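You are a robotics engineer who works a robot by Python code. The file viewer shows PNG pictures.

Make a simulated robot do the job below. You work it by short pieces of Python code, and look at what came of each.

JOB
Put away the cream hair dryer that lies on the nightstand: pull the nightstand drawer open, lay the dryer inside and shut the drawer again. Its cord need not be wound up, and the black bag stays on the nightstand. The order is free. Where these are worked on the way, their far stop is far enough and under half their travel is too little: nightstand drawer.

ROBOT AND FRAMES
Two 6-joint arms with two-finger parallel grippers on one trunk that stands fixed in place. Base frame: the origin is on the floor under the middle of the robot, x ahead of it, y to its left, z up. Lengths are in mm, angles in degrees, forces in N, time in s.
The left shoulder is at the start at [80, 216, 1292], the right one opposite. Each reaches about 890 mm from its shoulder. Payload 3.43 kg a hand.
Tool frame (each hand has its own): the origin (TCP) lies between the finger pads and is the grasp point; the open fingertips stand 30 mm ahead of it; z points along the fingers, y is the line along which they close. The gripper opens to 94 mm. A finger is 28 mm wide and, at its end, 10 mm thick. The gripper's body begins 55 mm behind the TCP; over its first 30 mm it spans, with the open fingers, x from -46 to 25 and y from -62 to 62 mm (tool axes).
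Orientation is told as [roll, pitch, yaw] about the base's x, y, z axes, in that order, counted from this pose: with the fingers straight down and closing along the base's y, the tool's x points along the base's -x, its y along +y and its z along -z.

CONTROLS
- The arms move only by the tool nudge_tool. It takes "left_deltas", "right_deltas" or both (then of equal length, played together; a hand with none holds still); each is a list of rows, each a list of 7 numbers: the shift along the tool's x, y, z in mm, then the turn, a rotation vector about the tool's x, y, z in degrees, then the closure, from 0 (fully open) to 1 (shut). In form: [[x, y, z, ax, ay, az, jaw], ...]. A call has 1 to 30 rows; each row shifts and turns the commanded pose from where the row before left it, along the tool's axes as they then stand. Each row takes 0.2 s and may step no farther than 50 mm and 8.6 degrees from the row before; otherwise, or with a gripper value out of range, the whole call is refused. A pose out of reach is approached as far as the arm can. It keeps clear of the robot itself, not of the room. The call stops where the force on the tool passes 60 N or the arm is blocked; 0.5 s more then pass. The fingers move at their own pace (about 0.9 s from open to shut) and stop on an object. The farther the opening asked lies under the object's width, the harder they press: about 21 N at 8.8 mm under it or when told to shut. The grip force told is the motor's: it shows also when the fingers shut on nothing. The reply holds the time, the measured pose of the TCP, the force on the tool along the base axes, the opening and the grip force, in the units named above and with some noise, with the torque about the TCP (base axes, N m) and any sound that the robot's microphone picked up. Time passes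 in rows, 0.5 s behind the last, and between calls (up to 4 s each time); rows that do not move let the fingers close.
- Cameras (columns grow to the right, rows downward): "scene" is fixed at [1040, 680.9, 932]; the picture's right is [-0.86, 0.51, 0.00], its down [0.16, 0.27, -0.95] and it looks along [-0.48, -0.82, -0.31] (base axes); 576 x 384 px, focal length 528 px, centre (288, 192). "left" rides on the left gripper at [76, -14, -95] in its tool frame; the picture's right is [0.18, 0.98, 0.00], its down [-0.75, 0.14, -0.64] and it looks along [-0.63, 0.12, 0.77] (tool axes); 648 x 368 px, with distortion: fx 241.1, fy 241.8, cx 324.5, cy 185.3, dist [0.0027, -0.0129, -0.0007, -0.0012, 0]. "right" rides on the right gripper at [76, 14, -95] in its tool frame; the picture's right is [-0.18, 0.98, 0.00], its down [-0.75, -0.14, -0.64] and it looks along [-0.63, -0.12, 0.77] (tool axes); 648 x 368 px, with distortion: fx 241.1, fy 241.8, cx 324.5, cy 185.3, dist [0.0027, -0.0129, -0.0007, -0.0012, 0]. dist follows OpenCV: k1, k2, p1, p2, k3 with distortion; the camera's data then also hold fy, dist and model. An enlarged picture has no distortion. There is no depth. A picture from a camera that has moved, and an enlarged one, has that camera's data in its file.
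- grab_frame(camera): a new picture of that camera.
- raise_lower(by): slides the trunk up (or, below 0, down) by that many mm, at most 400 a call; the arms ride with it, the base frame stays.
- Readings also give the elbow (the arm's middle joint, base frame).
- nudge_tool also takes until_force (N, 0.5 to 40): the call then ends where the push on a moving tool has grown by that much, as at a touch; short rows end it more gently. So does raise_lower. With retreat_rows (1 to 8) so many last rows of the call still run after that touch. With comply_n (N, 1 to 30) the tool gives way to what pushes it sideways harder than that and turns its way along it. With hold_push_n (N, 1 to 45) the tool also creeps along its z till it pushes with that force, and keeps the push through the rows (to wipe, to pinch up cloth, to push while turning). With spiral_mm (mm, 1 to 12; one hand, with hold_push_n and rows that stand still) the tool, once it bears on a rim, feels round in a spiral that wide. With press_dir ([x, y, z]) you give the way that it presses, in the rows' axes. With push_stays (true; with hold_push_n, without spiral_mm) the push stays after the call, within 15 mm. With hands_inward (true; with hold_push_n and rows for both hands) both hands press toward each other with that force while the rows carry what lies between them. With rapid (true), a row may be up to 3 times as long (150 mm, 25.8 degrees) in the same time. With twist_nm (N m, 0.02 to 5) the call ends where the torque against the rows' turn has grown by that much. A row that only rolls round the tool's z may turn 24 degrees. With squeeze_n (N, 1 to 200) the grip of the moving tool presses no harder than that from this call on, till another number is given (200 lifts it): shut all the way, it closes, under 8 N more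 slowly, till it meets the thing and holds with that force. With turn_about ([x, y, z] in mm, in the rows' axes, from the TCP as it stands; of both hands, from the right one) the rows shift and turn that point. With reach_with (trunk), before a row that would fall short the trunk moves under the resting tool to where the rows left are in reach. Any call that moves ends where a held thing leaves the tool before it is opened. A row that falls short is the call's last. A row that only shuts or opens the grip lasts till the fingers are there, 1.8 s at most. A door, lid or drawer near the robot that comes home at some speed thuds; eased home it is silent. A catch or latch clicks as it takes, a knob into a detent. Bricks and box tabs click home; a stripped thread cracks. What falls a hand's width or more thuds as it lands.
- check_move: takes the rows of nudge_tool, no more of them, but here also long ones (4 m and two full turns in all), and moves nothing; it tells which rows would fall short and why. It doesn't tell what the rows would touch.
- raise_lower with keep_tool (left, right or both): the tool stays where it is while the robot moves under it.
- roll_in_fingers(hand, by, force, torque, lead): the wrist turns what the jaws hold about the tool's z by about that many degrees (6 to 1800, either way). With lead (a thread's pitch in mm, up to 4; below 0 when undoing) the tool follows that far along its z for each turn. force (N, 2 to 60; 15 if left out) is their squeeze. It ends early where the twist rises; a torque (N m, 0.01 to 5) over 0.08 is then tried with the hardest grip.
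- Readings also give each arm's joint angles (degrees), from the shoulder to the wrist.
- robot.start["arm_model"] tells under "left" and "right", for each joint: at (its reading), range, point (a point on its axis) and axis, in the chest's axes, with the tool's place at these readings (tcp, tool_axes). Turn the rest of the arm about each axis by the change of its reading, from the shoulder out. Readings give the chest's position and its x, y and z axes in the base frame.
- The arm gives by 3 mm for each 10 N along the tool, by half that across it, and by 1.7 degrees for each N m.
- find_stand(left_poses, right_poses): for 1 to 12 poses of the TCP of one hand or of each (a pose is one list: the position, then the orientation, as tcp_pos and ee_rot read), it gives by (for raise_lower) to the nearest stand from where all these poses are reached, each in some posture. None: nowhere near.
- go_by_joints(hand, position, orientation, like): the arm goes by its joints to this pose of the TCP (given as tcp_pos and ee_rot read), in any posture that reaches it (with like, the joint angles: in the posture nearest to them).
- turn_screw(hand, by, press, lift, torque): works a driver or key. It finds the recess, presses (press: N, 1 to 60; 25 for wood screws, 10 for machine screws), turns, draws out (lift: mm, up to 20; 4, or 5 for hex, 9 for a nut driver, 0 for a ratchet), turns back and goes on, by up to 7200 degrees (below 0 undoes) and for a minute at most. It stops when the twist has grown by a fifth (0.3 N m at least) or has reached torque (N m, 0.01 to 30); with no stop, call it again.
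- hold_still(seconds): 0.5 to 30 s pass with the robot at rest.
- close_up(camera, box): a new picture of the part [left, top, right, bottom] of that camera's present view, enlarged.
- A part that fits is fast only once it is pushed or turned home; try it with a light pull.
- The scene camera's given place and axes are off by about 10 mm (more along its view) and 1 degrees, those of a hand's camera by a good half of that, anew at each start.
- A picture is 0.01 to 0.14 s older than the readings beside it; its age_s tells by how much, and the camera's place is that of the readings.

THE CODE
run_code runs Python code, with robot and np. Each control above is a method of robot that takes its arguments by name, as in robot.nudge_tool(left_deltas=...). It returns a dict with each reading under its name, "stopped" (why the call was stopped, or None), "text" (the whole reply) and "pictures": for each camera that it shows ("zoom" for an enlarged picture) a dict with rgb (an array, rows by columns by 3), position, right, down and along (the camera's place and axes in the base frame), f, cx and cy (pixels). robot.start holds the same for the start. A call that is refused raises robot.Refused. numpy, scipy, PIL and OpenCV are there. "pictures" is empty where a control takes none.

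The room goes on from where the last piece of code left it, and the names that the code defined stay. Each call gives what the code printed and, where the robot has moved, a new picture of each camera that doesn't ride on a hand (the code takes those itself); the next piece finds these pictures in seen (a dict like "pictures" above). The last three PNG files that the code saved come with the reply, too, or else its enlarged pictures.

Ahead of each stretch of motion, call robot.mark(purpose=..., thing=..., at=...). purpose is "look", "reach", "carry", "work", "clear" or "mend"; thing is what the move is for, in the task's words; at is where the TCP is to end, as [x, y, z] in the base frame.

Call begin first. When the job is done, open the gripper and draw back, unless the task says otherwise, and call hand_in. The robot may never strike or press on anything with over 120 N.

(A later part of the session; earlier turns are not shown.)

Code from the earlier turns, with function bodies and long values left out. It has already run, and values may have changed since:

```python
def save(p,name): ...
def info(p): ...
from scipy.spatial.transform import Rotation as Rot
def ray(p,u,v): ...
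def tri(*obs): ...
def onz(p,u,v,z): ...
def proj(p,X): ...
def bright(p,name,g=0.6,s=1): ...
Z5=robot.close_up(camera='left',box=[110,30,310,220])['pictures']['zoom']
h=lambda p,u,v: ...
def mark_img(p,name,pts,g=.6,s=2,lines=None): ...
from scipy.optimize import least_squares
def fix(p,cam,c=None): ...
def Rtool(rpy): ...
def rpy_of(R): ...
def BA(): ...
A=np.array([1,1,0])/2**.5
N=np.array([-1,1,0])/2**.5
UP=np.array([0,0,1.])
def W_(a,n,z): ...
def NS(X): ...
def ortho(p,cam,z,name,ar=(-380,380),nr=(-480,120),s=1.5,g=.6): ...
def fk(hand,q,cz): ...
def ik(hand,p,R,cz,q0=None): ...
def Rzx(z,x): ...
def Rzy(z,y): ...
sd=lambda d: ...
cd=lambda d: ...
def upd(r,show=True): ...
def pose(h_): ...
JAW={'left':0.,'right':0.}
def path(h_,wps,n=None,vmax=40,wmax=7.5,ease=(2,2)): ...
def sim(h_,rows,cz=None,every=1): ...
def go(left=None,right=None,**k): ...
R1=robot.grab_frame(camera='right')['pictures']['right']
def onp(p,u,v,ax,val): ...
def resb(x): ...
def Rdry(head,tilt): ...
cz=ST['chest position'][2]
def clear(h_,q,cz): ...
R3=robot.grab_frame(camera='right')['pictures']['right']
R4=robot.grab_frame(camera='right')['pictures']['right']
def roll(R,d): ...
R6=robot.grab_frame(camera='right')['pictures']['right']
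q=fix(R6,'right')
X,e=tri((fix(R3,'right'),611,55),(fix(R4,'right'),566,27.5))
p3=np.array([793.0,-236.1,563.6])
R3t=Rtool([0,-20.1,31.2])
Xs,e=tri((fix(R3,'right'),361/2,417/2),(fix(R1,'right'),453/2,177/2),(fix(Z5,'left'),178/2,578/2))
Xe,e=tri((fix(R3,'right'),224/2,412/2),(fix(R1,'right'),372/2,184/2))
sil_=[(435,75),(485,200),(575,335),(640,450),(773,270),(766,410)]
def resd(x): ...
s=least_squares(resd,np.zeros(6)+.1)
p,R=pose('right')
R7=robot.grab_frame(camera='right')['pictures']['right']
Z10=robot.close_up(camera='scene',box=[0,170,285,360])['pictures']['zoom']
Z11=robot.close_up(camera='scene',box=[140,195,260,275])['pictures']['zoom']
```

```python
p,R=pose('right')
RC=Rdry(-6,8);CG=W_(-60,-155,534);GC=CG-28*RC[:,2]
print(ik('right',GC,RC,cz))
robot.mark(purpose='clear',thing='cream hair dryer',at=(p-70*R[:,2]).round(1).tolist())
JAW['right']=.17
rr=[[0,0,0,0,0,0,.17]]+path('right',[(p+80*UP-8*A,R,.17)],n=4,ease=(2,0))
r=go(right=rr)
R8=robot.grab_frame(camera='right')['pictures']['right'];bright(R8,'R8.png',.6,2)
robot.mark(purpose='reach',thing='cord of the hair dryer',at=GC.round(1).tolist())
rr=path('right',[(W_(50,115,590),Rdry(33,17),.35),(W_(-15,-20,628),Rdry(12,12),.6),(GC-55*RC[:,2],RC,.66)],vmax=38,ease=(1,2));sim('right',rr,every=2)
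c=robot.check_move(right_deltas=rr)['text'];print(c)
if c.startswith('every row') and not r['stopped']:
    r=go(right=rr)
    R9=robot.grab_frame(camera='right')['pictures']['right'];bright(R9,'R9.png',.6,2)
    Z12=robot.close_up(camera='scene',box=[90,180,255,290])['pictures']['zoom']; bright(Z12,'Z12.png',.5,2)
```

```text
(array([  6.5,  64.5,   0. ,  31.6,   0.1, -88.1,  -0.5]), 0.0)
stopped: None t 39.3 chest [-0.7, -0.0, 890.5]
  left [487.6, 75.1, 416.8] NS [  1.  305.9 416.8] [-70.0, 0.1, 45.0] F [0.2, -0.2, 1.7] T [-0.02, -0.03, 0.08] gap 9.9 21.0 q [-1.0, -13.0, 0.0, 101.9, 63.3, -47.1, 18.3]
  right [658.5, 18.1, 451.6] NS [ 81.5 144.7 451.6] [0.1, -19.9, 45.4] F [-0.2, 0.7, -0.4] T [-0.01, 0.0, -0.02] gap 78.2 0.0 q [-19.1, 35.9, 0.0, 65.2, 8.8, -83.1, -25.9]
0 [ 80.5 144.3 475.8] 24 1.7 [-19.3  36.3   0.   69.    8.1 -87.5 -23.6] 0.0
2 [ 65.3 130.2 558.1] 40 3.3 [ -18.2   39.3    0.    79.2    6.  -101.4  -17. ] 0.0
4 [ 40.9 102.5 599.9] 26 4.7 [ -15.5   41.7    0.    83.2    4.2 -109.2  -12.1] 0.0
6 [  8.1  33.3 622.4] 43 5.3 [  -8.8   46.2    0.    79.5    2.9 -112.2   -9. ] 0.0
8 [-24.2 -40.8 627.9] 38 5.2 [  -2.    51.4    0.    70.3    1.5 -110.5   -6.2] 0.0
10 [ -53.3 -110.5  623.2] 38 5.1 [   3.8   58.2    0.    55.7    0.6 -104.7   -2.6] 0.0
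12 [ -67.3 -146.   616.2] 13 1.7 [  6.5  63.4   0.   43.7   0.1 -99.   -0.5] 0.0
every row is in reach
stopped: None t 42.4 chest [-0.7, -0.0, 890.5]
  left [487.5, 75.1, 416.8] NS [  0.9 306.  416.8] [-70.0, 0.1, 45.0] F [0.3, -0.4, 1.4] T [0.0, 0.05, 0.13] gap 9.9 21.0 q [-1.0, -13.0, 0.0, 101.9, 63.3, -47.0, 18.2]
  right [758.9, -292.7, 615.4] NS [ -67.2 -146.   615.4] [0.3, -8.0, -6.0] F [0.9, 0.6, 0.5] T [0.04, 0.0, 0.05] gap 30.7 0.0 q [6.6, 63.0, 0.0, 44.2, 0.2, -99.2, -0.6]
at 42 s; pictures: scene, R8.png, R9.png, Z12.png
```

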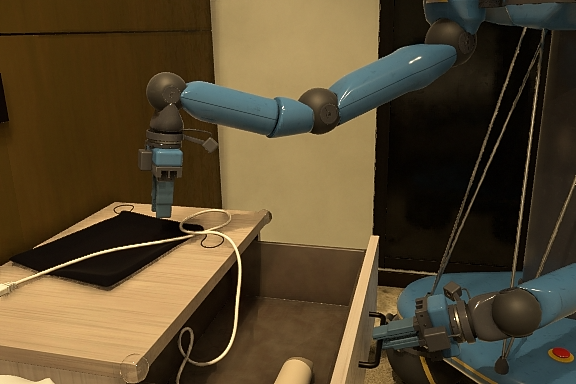

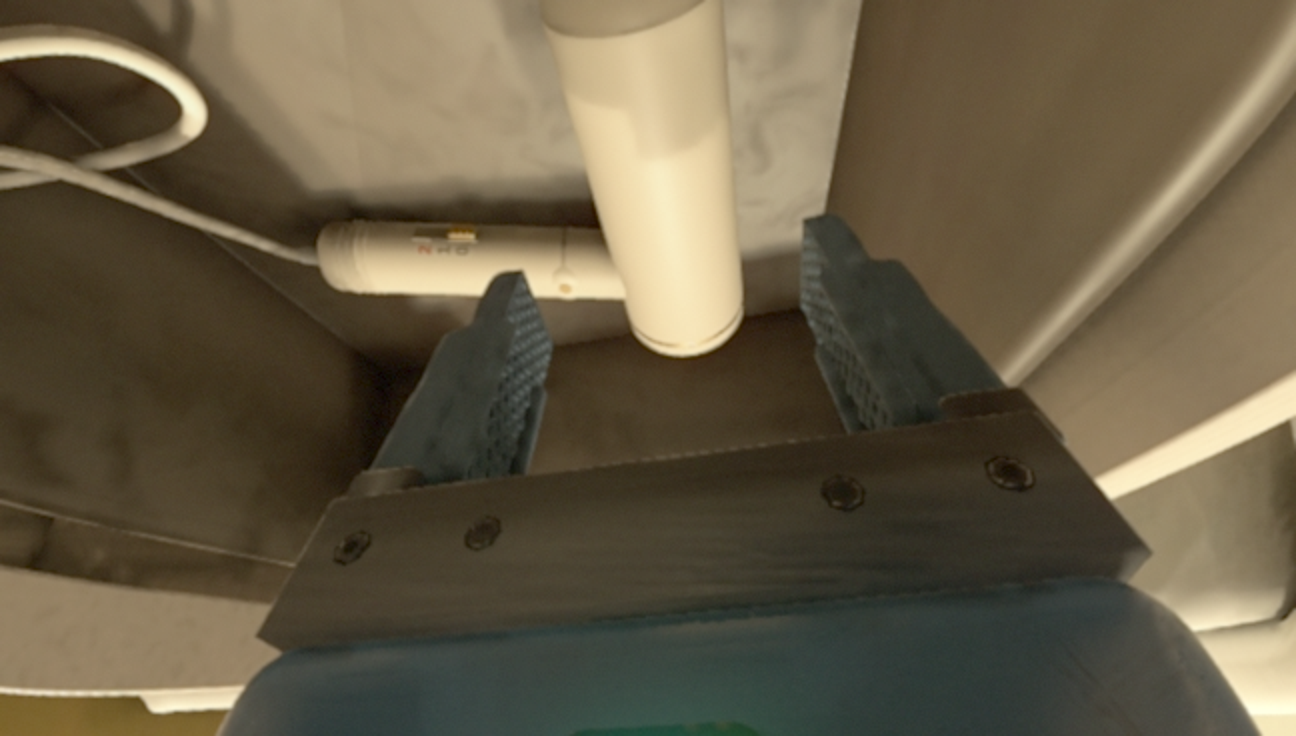

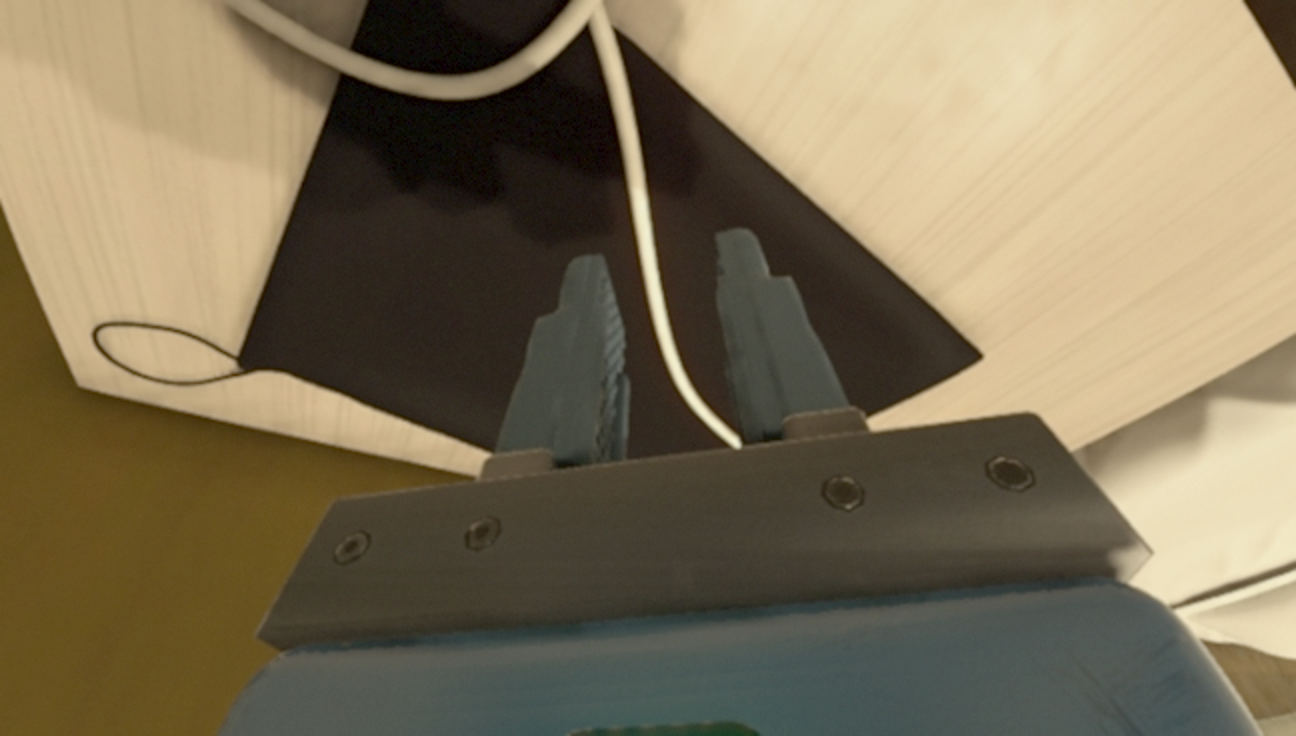

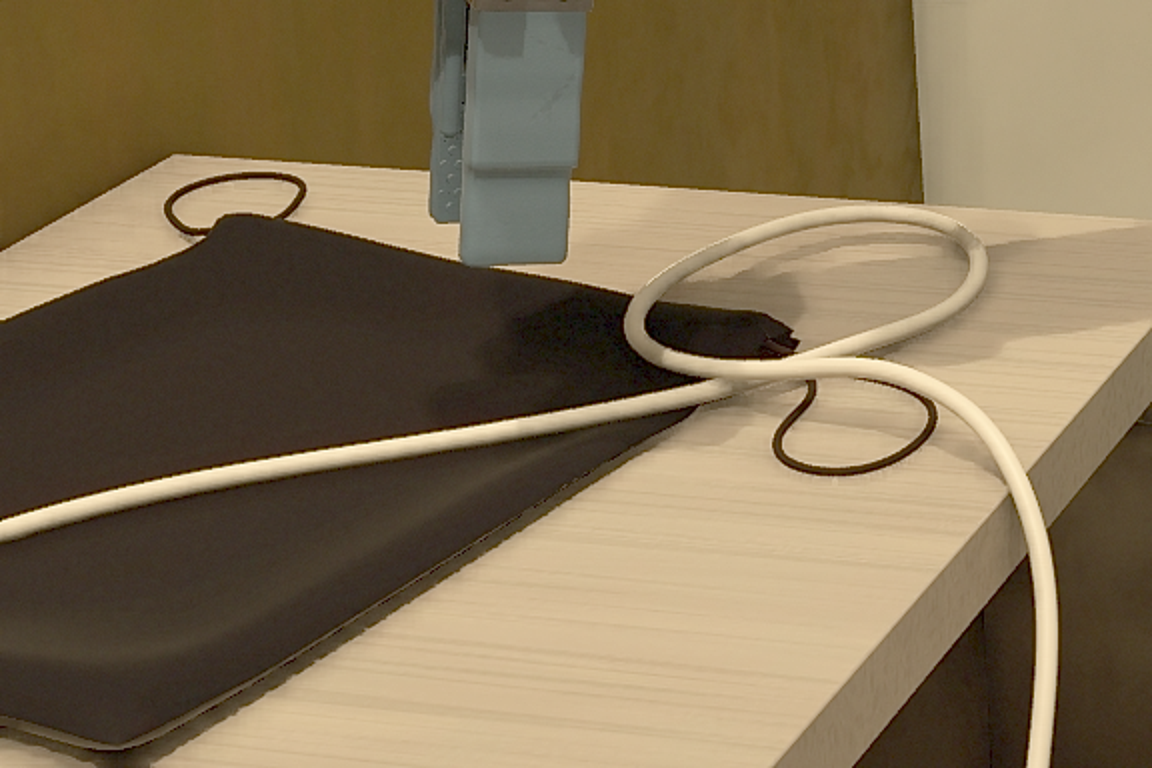

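```python
def curve_tri(pa,la,pb,lb):
    lb=np.array(lb,float);t=np.linspace(0,len(lb)-1,400);B=np.stack([np.interp(t,np.arange(len(lb)),lb[:,i]) for i in(0,1)],1);out=[]
    rb=[ray(pb,u/2,v/2) for u,v in B]
    for u,v in la:
        o,d=ray(pa,u/2,v/2);e=[abs((o2-o)@np.cross(d,d2))/np.linalg.norm(np.cross(d,d2)) for o2,d2 in rb];k=int(np.argmin(e))
        X,er=tri((pa,u/2,v/2),(pb,*B[k]/2));out.append(X);print((u,v),NS(X),X,er)
    return np.array(out)
C=curve_tri(fix(R9,'right'),[(612,65),(627,125),(638,190),(648,260),(662,330)],fix(Z12,'scene'),[(0,529),(140,492),(300,463),(500,432),(640,405),(720,388),(800,365)])
p,R=pose('right');print(((C-p)@R).round(1))
print(proj(fix(Z12,'scene'),[p+R@[0,15.3+8,30],p+R@[-12.5,-15.3,30]])*2)
print([NS(tri((fix(R9,'right'),a/2,b/2),(fix(Z12,'scene'),c/2,d/2))[0]) for a,b,c,d in[(79,386,173,154)]])
```

```text
(612, 65) [ -98.5 -118.9  526.7] [ 717.6 -295.6  526.7] [0.0, 0.0]
(627, 125) [ -86.3 -132.7  526.7] [ 736.  -296.8  526.7] [0.1, 0.1]
(638, 190) [ -72.  -152.2  525.8] [ 759.9 -300.4  525.8] [0.1, 0.1]
(648, 260) [ -53.3 -178.8  525.4] [ 791.9 -306.   525.4] [0.1, 0.1]
(662, 330) [ -27.9 -211.4  525.9] [ 832.9 -311.1  525.9] [0.0, 0.0]
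[[ 52.7  -7.6  82.1]
 [ 34.5  -6.9  84.7]
 [ 10.7  -8.   88.9]
 [-21.4 -10.3  93.8]
 [-62.3 -11.1  99.1]]
[[511.48085338 266.40164426]
 [437.77361689 226.83125697]]
[array([-294.7, -400.2,  520.3])]
at 42 s; pictures: none, as the robot has not moved
```

```python
RC=Rdry(-8,4);CG=np.array([750,-298.8,523.]);GC=CG-30*RC[:,2]
print(ik('right',GC,RC,cz))
r=go(right=path('right',[(GC+9*UP,RC,.76)],n=4,ease=(1,2)))
r=go(right=path('right',[(GC-3*UP,RC,.76)],n=6,ease=(0,0)),until_force=3)
R10=robot.grab_frame(camera='right')['pictures']['right'];bright(R10,'R10.png',.6,2)
Z13=robot.close_up(camera='scene',box=[120,200,216,264])['pictures']['zoom']; bright(Z13,'Z13.png',.5,2)
```

```text
(array([  7.1,  62.8,   0. ,  33.7,  -0.1, -92.5,   0.9]), 0.0)
stopped: None t 43.6 chest [-0.6, -0.1, 890.5]
  left [487.5, 75.1, 416.8] NS [  0.9 306.  416.8] [-70.0, 0.1, 45.0] F [0.6, 0.6, 0.1] T [-0.05, 0.04, 0.07] gap 9.9 20.9 q [-1.0, -13.0, 0.0, 101.9, 63.3, -47.1, 18.3]
  right [747.5, -297.7, 560.9] NS [ -78.8 -141.5  560.9] [-0.2, -4.2, -8.2] F [-0.7, 0.0, -1.0] T [0.01, 0.02, 0.03] gap 24.0 0.0 q [6.9, 62.0, 0.0, 36.8, -0.3, -94.6, 1.3]
stopped: stopped in row 6 (right hand): the force on the tool changed by as much as was asked; the commanded pose now lies on the row's line, as far along as the tool got t 45.6 chest [-0.7, -0.0, 890.5]
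  left [487.5, 75.1, 416.8] NS [  0.9 306.  416.8] [-70.0, 0.1, 45.0] F [-0.2, 0.2, 0.7] T [0.02, 0.08, 0.05] gap 9.9 20.5 q [-1.0, -13.0, 0.0, 101.9, 63.3, -47.0, 18.3]
  right [750.5, -298.7, 553.0] NS [ -77.4 -144.3  553. ] [-0.1, -3.8, -8.1] F [-1.0, 1.6, 1.4] T [0.0, -0.02, -0.01] gap 22.8 0.2 q [6.9, 63.2, 0.0, 32.8, -0.2, -92.2, 1.2]
at 46 s; pictures: scene, R10.png, Z13.png
```

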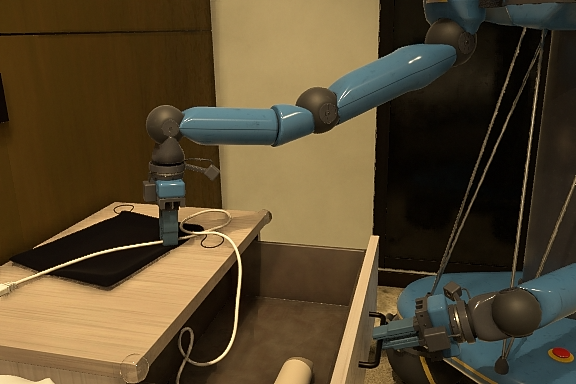

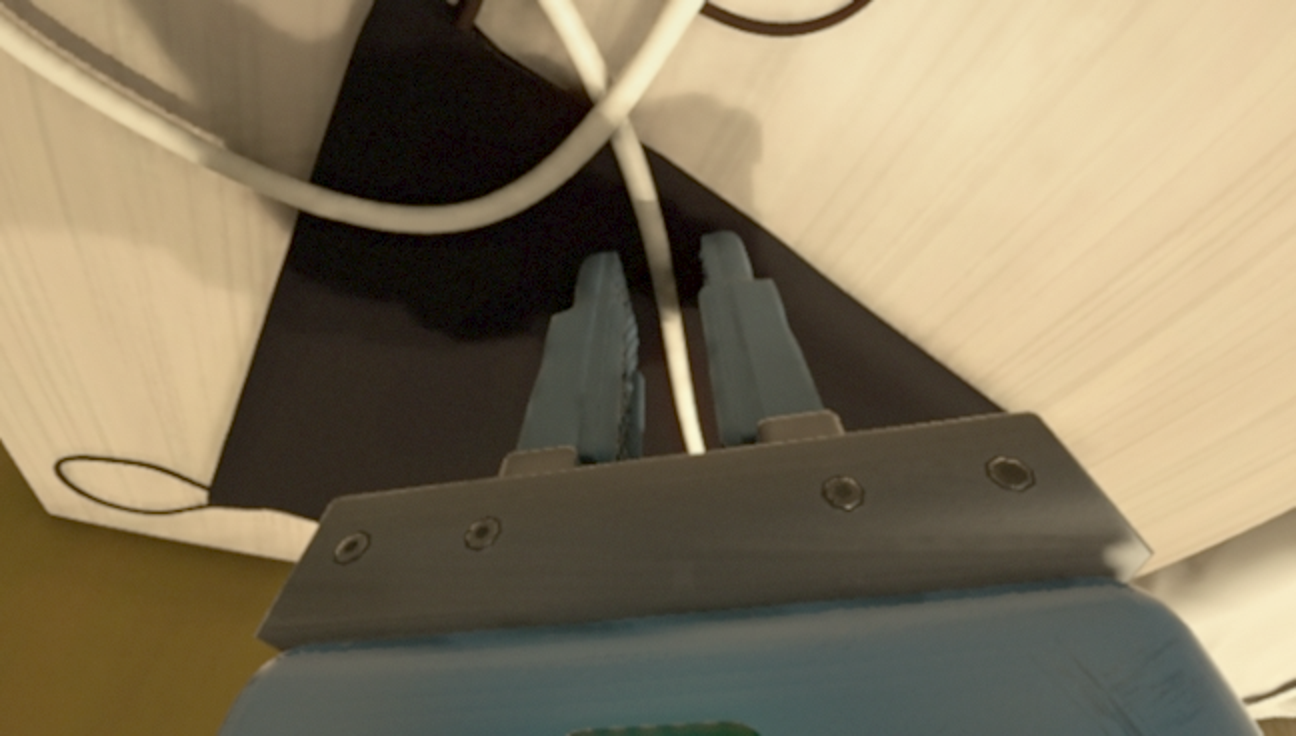

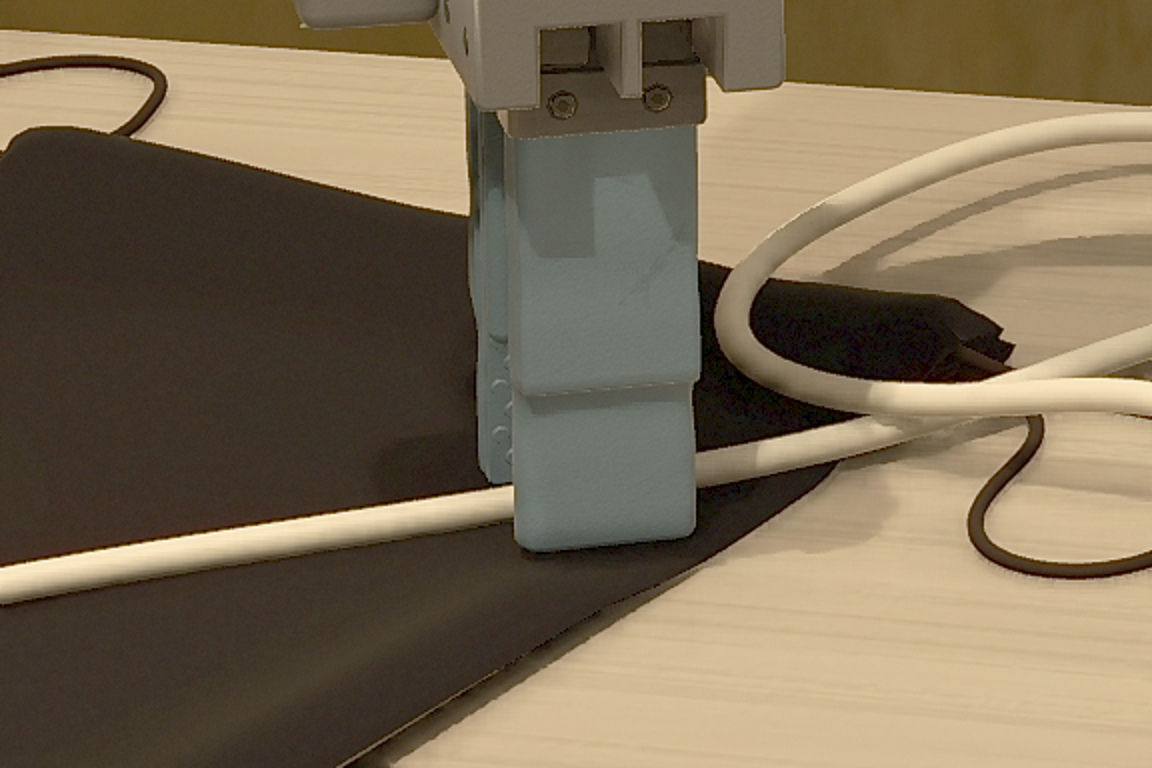

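```python
r=go(right=[[0,0,-.3,0,0,0,.76],[0,0,0,0,0,0,1.]])
if r['right_finger_gap']>2:
    robot.mark(purpose='carry',thing='cord of the hair dryer',at=W_(-60,110,420).round(1).tolist())
    p,R=pose('right')
    r=go(right=path('right',[(p+55*UP+[8,0,0],Rdry(-8,8),1.)],n=5,ease=(2,1)))
R11=robot.grab_frame(camera='right')['pictures']['right'];bright(R11,'R11.png',.6,2)
Z13=robot.close_up(camera='scene',box=[0,140,270,320])['pictures']['zoom']; bright(Z13,'Z13.png',.6,2)
```

```text
stopped: None t 51.5 chest [-0.8, -0.0, 890.5]
  left [487.5, 75.1, 416.8] NS [  0.9 306.  416.8] [-70.0, 0.1, 45.0] F [0.4, -0.7, 0.7] T [-0.06, 0.05, -0.09] gap 9.8 20.1 q [-1.0, -13.0, 0.0, 101.9, 63.3, -47.0, 18.3]
  right [750.6, -298.8, 552.7] NS [ -77.4 -144.5  552.7] [-0.1, -3.8, -8.0] F [-0.4, 0.5, 3.2] T [0.01, 0.0, 0.02] gap 5.4 4.3 q [6.9, 63.3, 0.0, 32.4, -0.2, -92.0, 1.2]
stopped: None t 52.9 chest [-0.7, -0.0, 890.5]
  left [487.5, 75.1, 416.8] NS [  0.9 306.  416.8] [-70.0, 0.1, 45.0] F [-0.2, 0.3, 1.7] T [-0.02, 0.02, 0.04] gap 9.9 21.0 q [-1.0, -13.0, 0.0, 102.0, 63.3, -47.1, 18.3]
  right [755.3, -297.7, 605.7] NS [ -73.3 -147.   605.7] [0.1, -8.3, -8.2] F [-0.4, 0.1, -0.7] T [-0.01, -0.01, -0.02] gap 5.4 4.3 q [6.9, 61.3, 0.0, 45.9, -0.1, -98.9, 1.3]
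at 53 s; pictures: scene, R11.png, Z13.png
```

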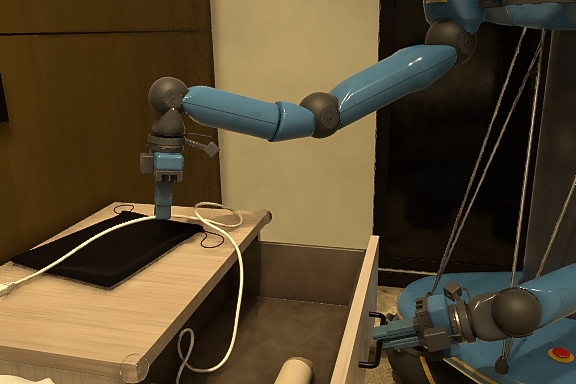

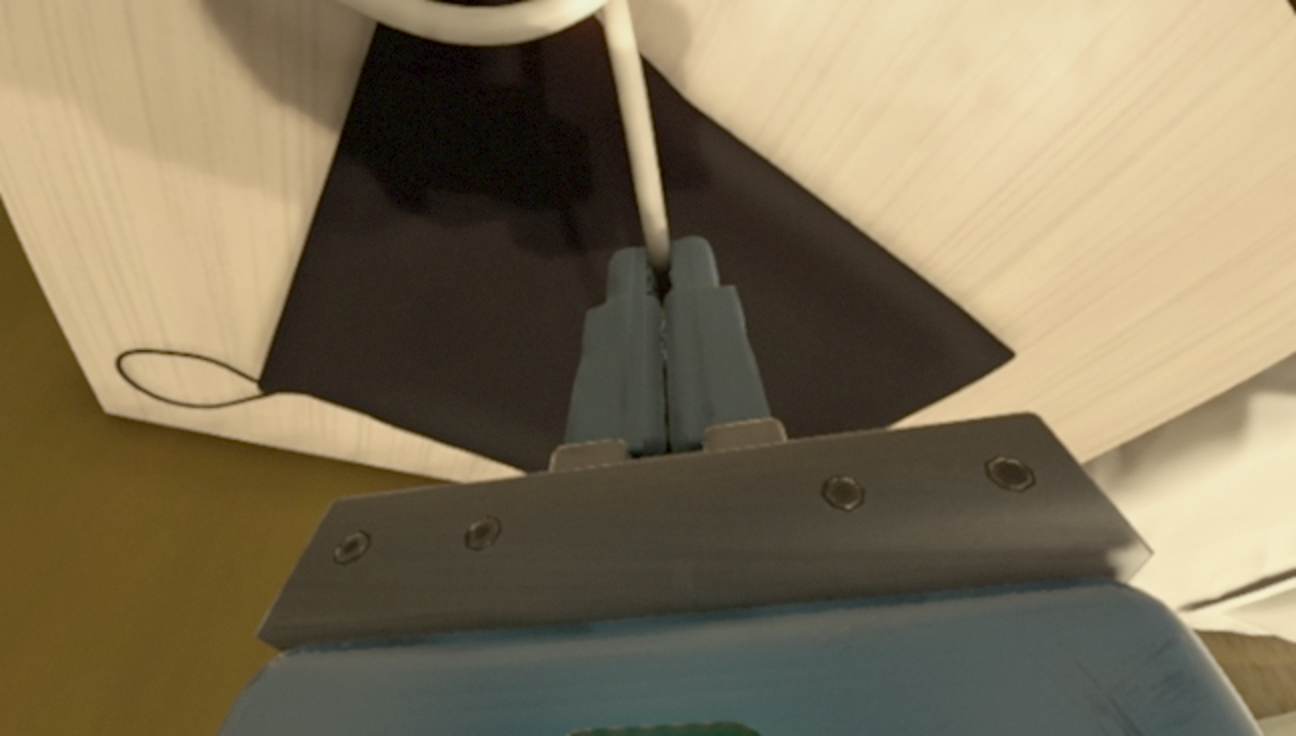

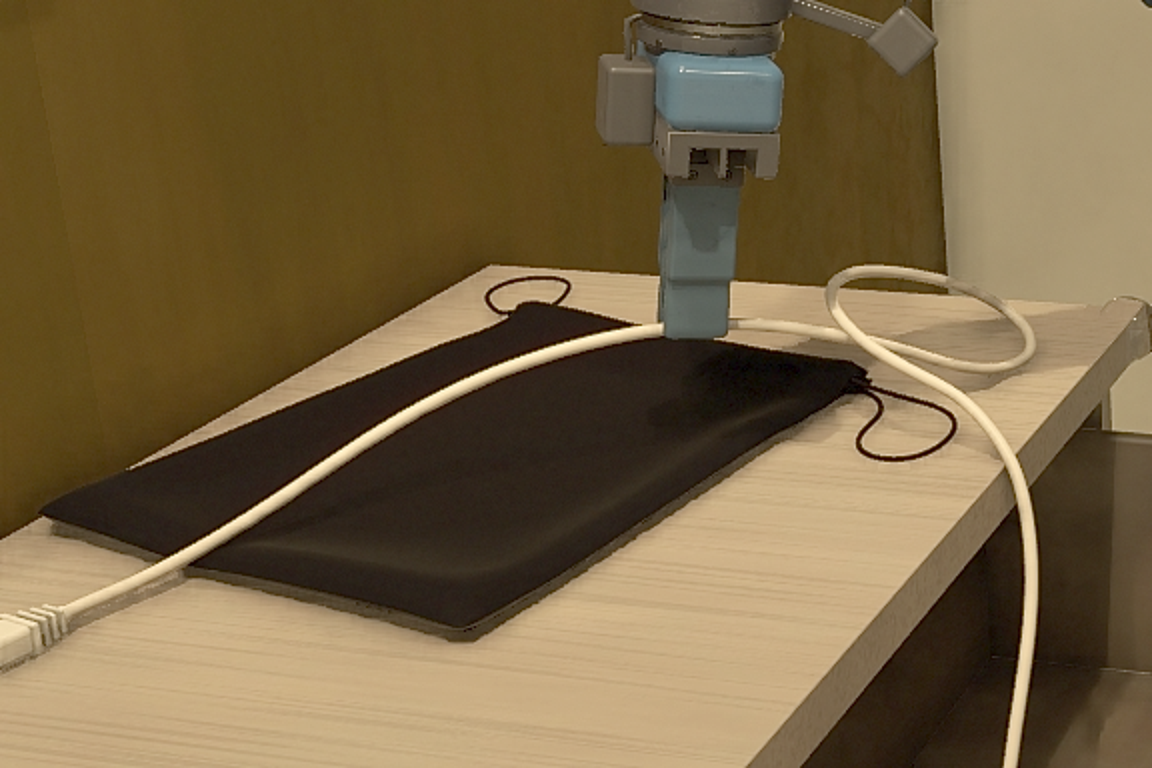

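```python
rr=path('right',[(W_(-20,-170,740),Rdry(0,32),1.),(W_(40,-140,870),Rdry(15,52),1.)],vmax=24,wmax=5,ease=(2,3));sim('right',rr,every=2)
c=robot.check_move(right_deltas=rr)['text'];print(c)
if c.startswith('every row'):
    r=go(right=rr)
    R11=robot.grab_frame(camera='right')['pictures']['right'];bright(R11,'R11.png',.6,1)
    Z13=robot.close_up(camera='scene',box=[0,60,400,384])['pictures']['zoom']; bright(Z13,'Z13.png',.6,2)
```

```text
0 [ -70.6 -149.6  613. ] 8 1.3 [  6.9  61.8   0.   46.3   0.  -98.5   0.9] 0.0
2 [ -56.1 -160.   649.1] 24 4.0 [  6.7  62.5   0.   50.5   0.7 -97.1  -0.9] 0.0
4 [ -38.1 -167.5  692.1] 23 4.0 [  6.2  63.3   0.   55.2   1.7 -95.1  -2.7] 0.0
6 [ -21.8 -170.   734.7] 23 4.0 [  5.6  63.8   0.   60.2   2.8 -93.   -4.4] 0.0
8 [  -5.7 -167.3  776.8] 23 4.0 [  5.5  65.    0.   63.4   6.3 -91.2  -7.3] 0.0
10 [  14.  -158.6  818.5] 24 4.0 [  5.   66.5   0.   65.6  10.1 -89.1  -9.9] 0.0
12 [  32.3 -146.4  854.6] 18 3.0 [  4.1  67.8   0.   67.4  13.3 -87.  -11.9] 0.0
14 [  40. -140.  870.] 6 1.0 [  3.7  68.3   0.   68.1  14.7 -86.1 -12.8] 0.0
every row is in reach
stopped: None t 56.3 chest [-0.6, -0.0, 890.5]
  left [487.5, 75.1, 416.8] NS [  0.9 306.  416.8] [-70.0, 0.1, 45.0] F [0.3, -0.1, 1.5] T [-0.03, -0.08, 0.09] gap 9.9 20.7 q [-1.0, -13.0, 0.0, 102.0, 63.3, -47.1, 18.3]
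  right [832.5, -214.0, 869.6] NS [  40.4 -142.4  869.6] [0.3, -52.1, 15.1] F [-0.1, 0.7, -0.5] T [-0.01, 0.05, -0.02] gap 5.5 4.6 q [3.9, 68.4, 0.0, 67.9, 15.2, -86.0, -13.1]
at 57 s; pictures: scene, R11.png, Z13.png
```

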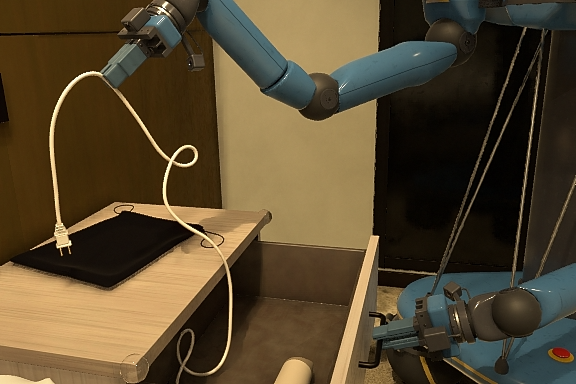

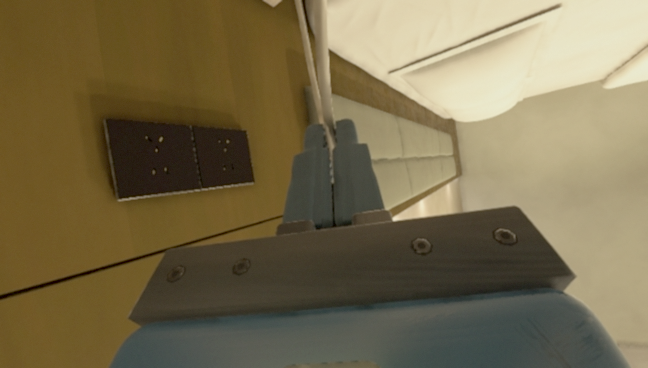

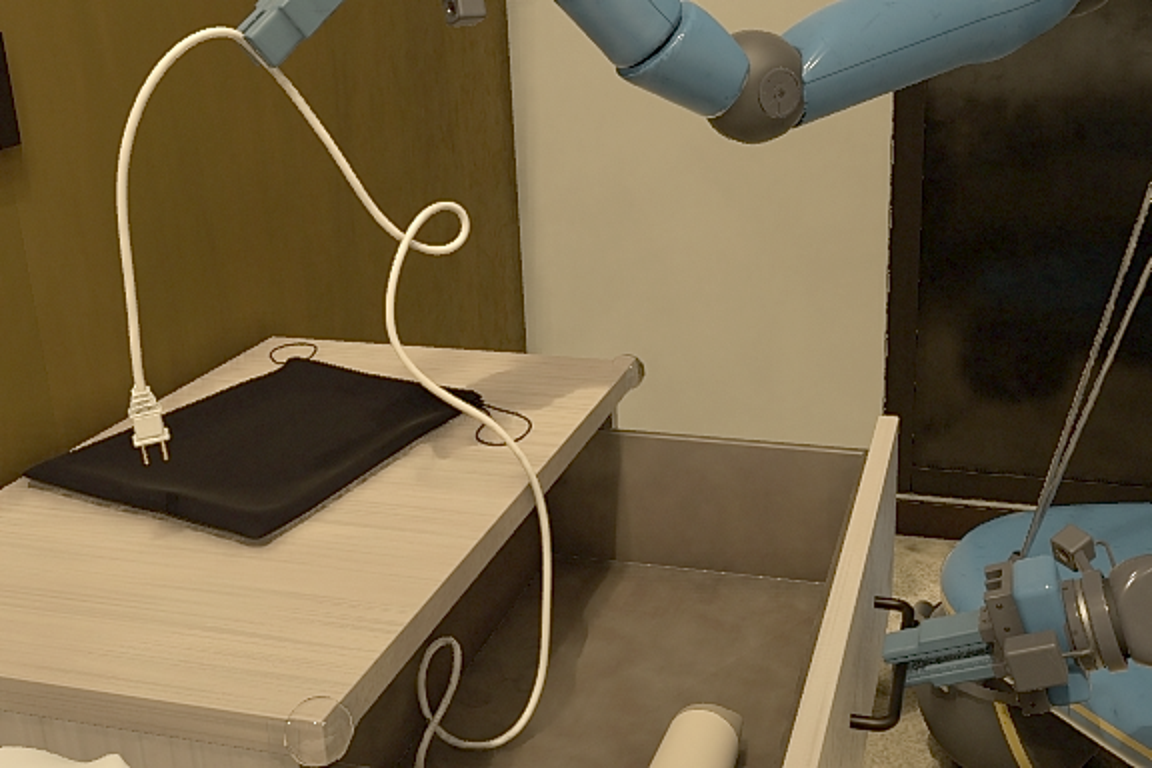

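```python
rr=path('right',[(W_(5,110,840),Rdry(40,53),1.)],vmax=22,wmax=5,ease=(3,4));sim('right',rr,every=3)
c=robot.check_move(right_deltas=rr)['text'];print(c)
if c.startswith('every row'):
    r=go(right=rr)
    R11=robot.grab_frame(camera='right')['pictures']['right'];bright(R11,'R11.png',.6,1)
    Z13=robot.close_up(camera='scene',box=[0,60,460,384])['pictures']['zoom']; bright(Z13,'Z13.png',.6,2)
for a_,n_,z_,hd,t_ in[(-30,110,720,40,42),(-50,110,620,40,28),(-50,110,520,40,12),(-40,105,450,40,4),(-30,105,390,40,0),(-50,90,390,40,0)]:
    q_,e=ik('right',W_(a_,n_,z_),Rdry(hd,t_),cz);print(a_,n_,z_,q_,e,clear('right',q_,cz))
```

```text
0 [  39.7 -137.4  869. ] 5 0.5 [  3.8  68.    0.   68.7  15.5 -86.4 -13.2] 0.0
3 [ 33.4 -91.9 863.7] 21 2.0 [  2.5  62.8   0.   80.   17.9 -92.7 -13.4] 0.0
6 [ 24.9 -31.4 856.6] 21 2.0 [  0.3  57.3   0.   92.3  21.1 -99.6 -13.1] 0.0
9 [ 16.3  29.2 849.5] 21 2.0 [  -2.3   52.7    0.   102.7   24.3 -105.2  -12.3] 0.0
12 [  8.4  85.8 842.8] 16 1.6 [  -5.3   49.     0.   111.    27.  -109.6  -11.2] 0.0
15 [  5. 110. 840.] 4 0.4 [  -6.7   47.5    0.   114.3   28.1 -111.3  -10.6] 0.0
every row is in reach
stopped: None t 64.3 chest [-0.6, -0.0, 890.5]
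  left [487.6, 75.1, 416.8] NS [  1.  305.9 416.8] [-70.1, 0.2, 45.0] F [0.3, 0.2, 1.8] T [-0.07, 0.03, -0.05] gap 9.8 21.0 q [-1.0, -13.0, 0.0, 101.9, 63.3, -47.1, 18.3]
  right [627.8, -58.6, 840.1] NS [  5.6 112.2 840.1] [-0.1, -52.5, 39.9] F [0.1, 0.4, -0.6] T [-0.02, 0.08, 0.01] gap 5.5 4.5 q [-7.1, 47.6, 0.0, 114.5, 27.4, -111.9, -10.5]
-30 110 720 [  -5.7   34.4    0.   116.6   24.1 -112.4  -17.2] 0.0 {'upper': 67, 'fore1': 72, 'fore2': 143, 'wrist': 261, 'cam': 231, 'body': 235}
-50 110 620 [  -7.1   27.8    0.   110.7   16.2 -113.6  -23.1] 0.0 {'upper': 56, 'fore1': 61, 'fore2': 96, 'wrist': 184, 'cam': 166, 'body': 149}
-50 110 520 [ -10.5   26.8    0.    95.     6.3 -111.3  -26.6] 0.0 {'upper': 53, 'fore1': 48, 'fore2': 62, 'wrist': 111, 'cam': 111, 'body': 67}
-40 105 450 [ -12.2   29.     0.    78.9    1.9 -104.4  -27.2] 0.0 {'upper': 52, 'fore1': 40, 'fore2': 44, 'wrist': 70, 'cam': 85, 'body': 27}
-30 105 390 [-13.5  32.    0.   63.2  -0.  -95.2 -26.5] 0.0 {'upper': 56, 'fore1': 28, 'fore2': 31, 'wrist': 63, 'cam': 78, 'body': 31}
-50 90 390 [-11.   30.3   0.   66.1  -0.  -96.4 -29. ] 0.0 {'upper': 54, 'fore1': 26, 'fore2': 29, 'wrist': 48, 'cam': 83, 'body': 18}
at 64 s; pictures: scene, R11.png, Z13.png
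```

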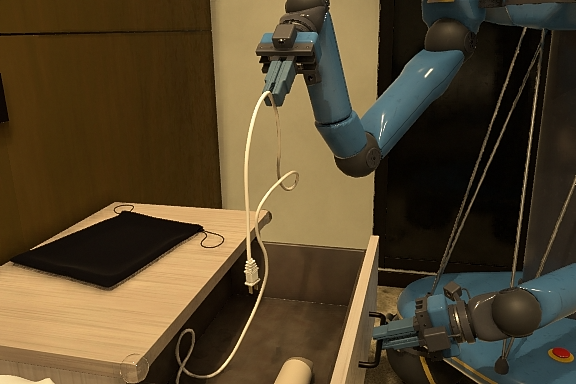

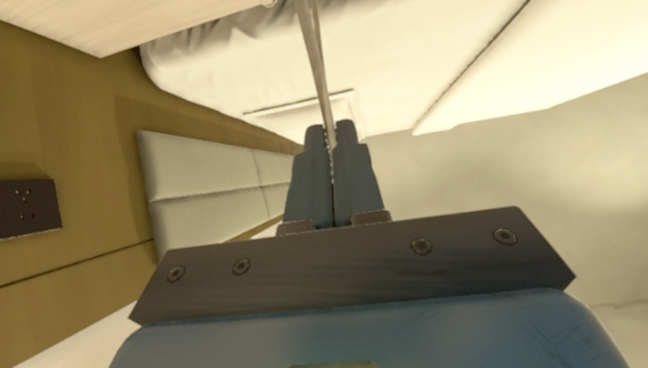

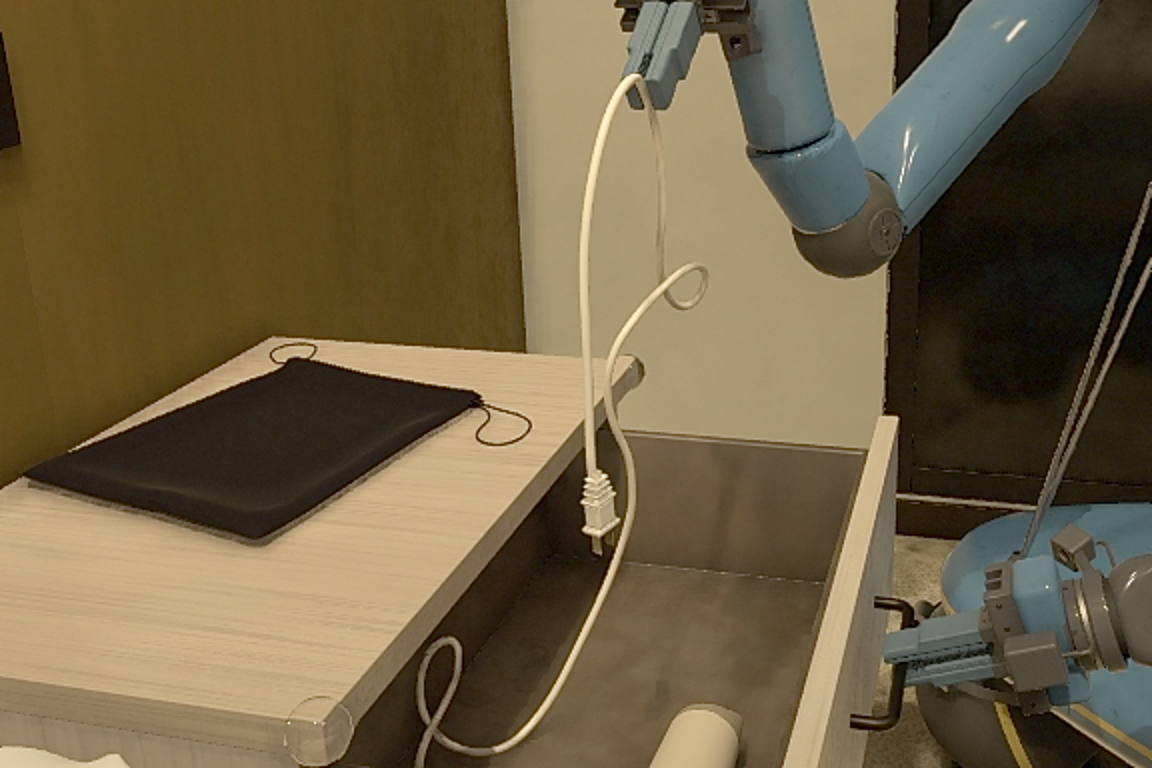

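```python
rr=path('right',[(W_(-28,112,725),Rdry(40,44),1.),(W_(-50,112,635),Rdry(40,33),1.)],vmax=22,wmax=5,ease=(2,2));sim('right',rr,every=3)
c=robot.check_move(right_deltas=rr)['text'];print(c)
if c.startswith('every row'):
    r=go(right=rr)
    R12=robot.grab_frame(camera='right')['pictures']['right'];bright(R12,'R12.png',.6,2)
    Z14=robot.close_up(camera='scene',box=[90,170,411,384])['pictures']['zoom']; bright(Z14,'Z14.png',.6,2)
```

```text
0 [  3.4 112.2 833.3] 7 0.5 [  -7.    46.9    0.   114.6   27.4 -112.   -10.7] 0.0
3 [-13.  112.1 779.1] 21 1.5 [  -6.3   40.3    0.   116.7   26.3 -112.   -13.5] 0.0
6 [-29.9 112.  717.6] 21 1.9 [  -5.7   33.4    0.   117.3   24.4 -111.1  -17.2] 0.0
9 [-45.3 112.  655.7] 21 2.5 [  -6.    28.3    0.   115.1   20.4 -111.6  -20.9] 0.0
11 [-50. 112. 635.] 7 0.8 [  -6.2   26.8    0.   114.    19.  -111.4  -22.2] 0.0
every row is in reach
stopped: None t 71.3 chest [-0.7, -0.1, 890.5]
  left [487.5, 75.1, 416.8] NS [  0.9 306.  416.8] [-70.1, 0.2, 45.0] F [1.0, 0.5, 0.6] T [-0.01, 0.04, 0.05] gap 9.9 21.1 q [-0.9, -13.0, 0.0, 101.9, 63.3, -47.1, 18.3]
  right [590.3, -99.4, 635.1] NS [-49.8 109.9 635.1] [0.1, -33.3, 39.9] F [0.2, 0.1, -0.6] T [0.02, 0.0, 0.01] gap 5.5 5.0 q [-6.0, 26.7, 0.0, 113.9, 19.2, -110.9, -22.2]
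at 71 s; pictures: scene, R12.png, Z14.png
```

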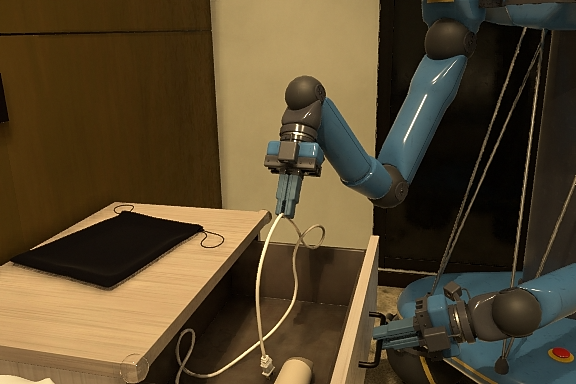

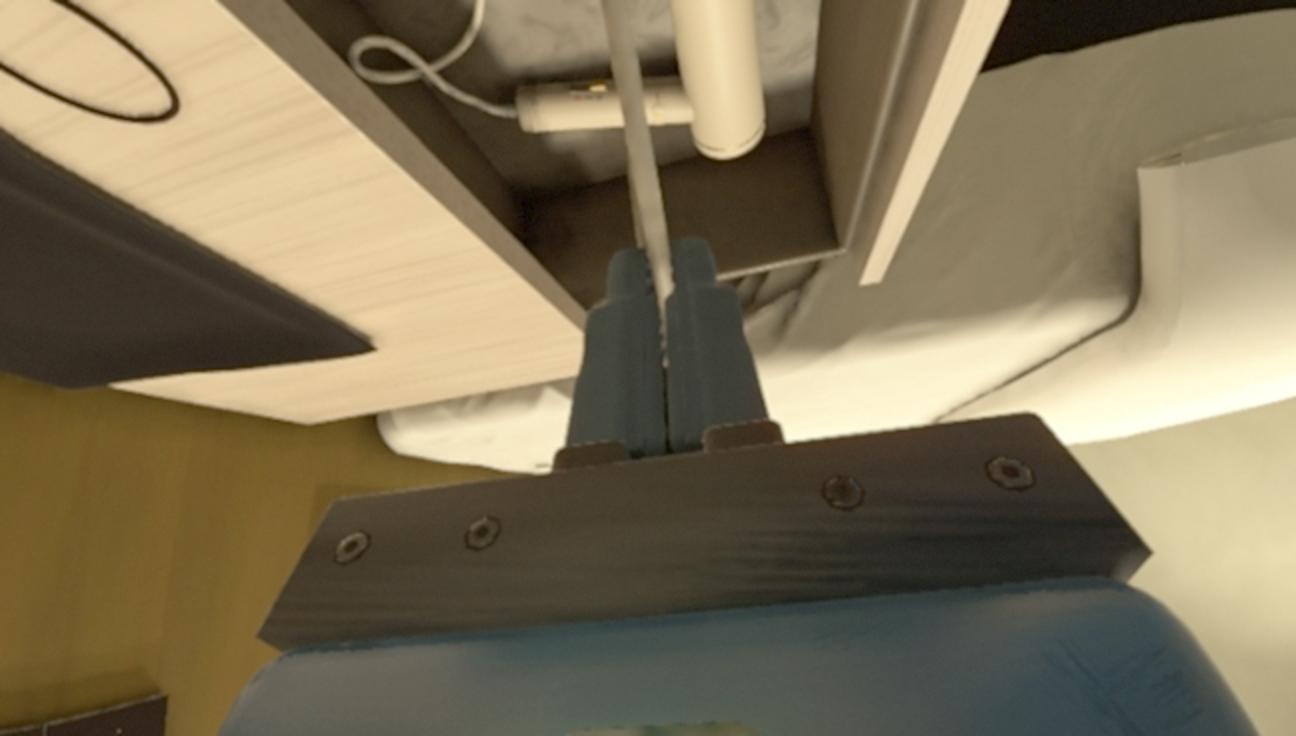

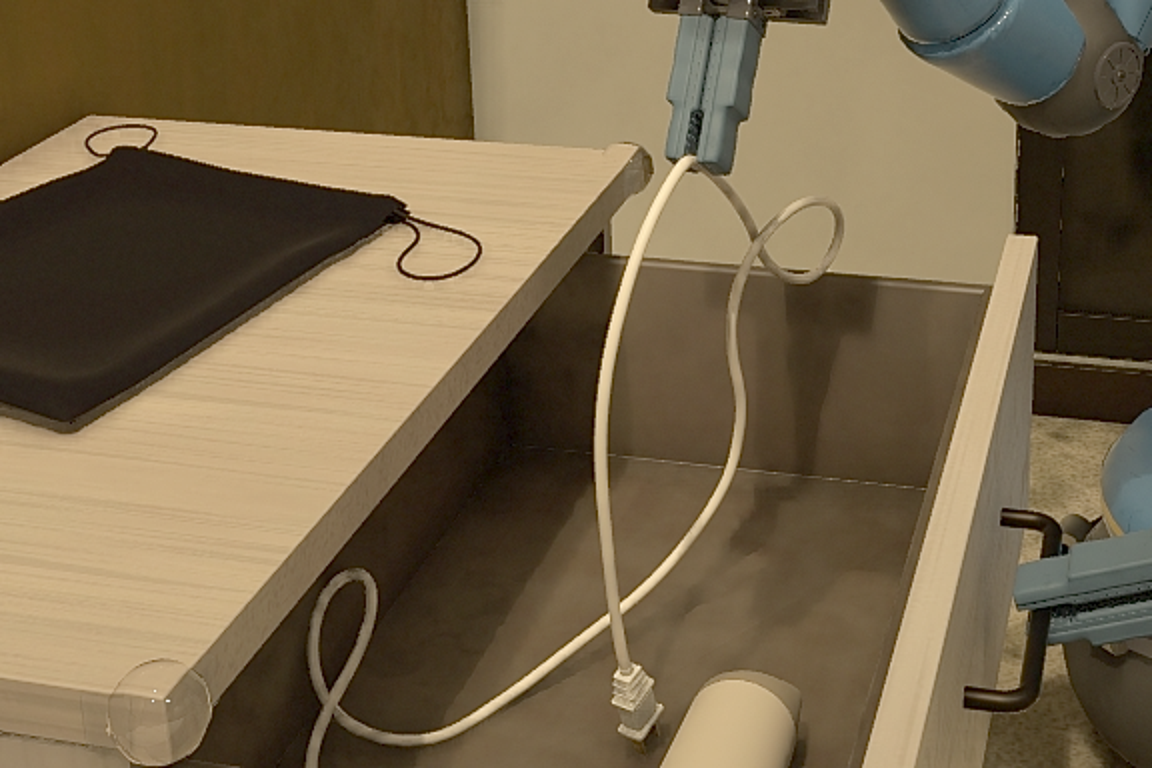

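```python
rr=path('right',[(W_(-5,100,560),Rdry(42,24),1.),(W_(15,92,470),Rdry(45,12),1.)],vmax=18,wmax=4,ease=(2,2));sim('right',rr,every=3)
c=robot.check_move(right_deltas=rr)['text'];print(c)
if c.startswith('every row'):
    r=go(right=rr)
    R13=robot.grab_frame(camera='right')['pictures']['right'];bright(R13,'R13.png',.6,2)
    Z15=robot.close_up(camera='scene',box=[90,170,411,384])['pictures']['zoom']; bright(Z15,'Z15.png',.6,2)
```

```text
0 [-46.2 109.2 630.7] 6 0.6 [  -6.2   27.1    0.   112.6   18.8 -110.6  -22.6] 0.0
3 [-20.9 104.2 594.3] 17 1.8 [  -8.5   28.7    0.   103.2   15.4 -107.1  -24.8] 0.0
6 [ -1.9  98.9 550.4] 16 2.0 [ -10.2   30.4    0.    92.7   12.1 -103.3  -27.2] 0.0
9 [ 10.6  94.5 503.2] 17 2.2 [-11.7  32.9   0.   80.7   8.6 -99.6 -29.7] 0.0
12 [ 15.  92. 470.] 6 0.7 [-12.5  34.8   0.   72.    6.5 -96.6 -31.2] 0.0
every row is in reach
stopped: None t 74.4 chest [-0.7, -0.0, 890.5]
  left [487.5, 75.1, 416.8] NS [  0.9 306.  416.8] [-70.1, 0.2, 45.0] F [-1.0, -0.4, 2.1] T [-0.02, 0.04, 0.03] gap 9.9 21.0 q [-1.0, -13.0, 0.0, 101.9, 63.3, -47.0, 18.3]
  right [646.1, -64.1, 470.1] NS [ 14.6  95.4 470.1] [-0.2, -12.0, 45.3] F [0.2, 0.0, -0.5] T [0.0, 0.01, 0.03] gap 5.5 3.8 q [-12.7, 34.4, 0.0, 72.6, 6.3, -96.7, -31.3]
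at 75 s; pictures: scene, R13.png, Z15.png
```

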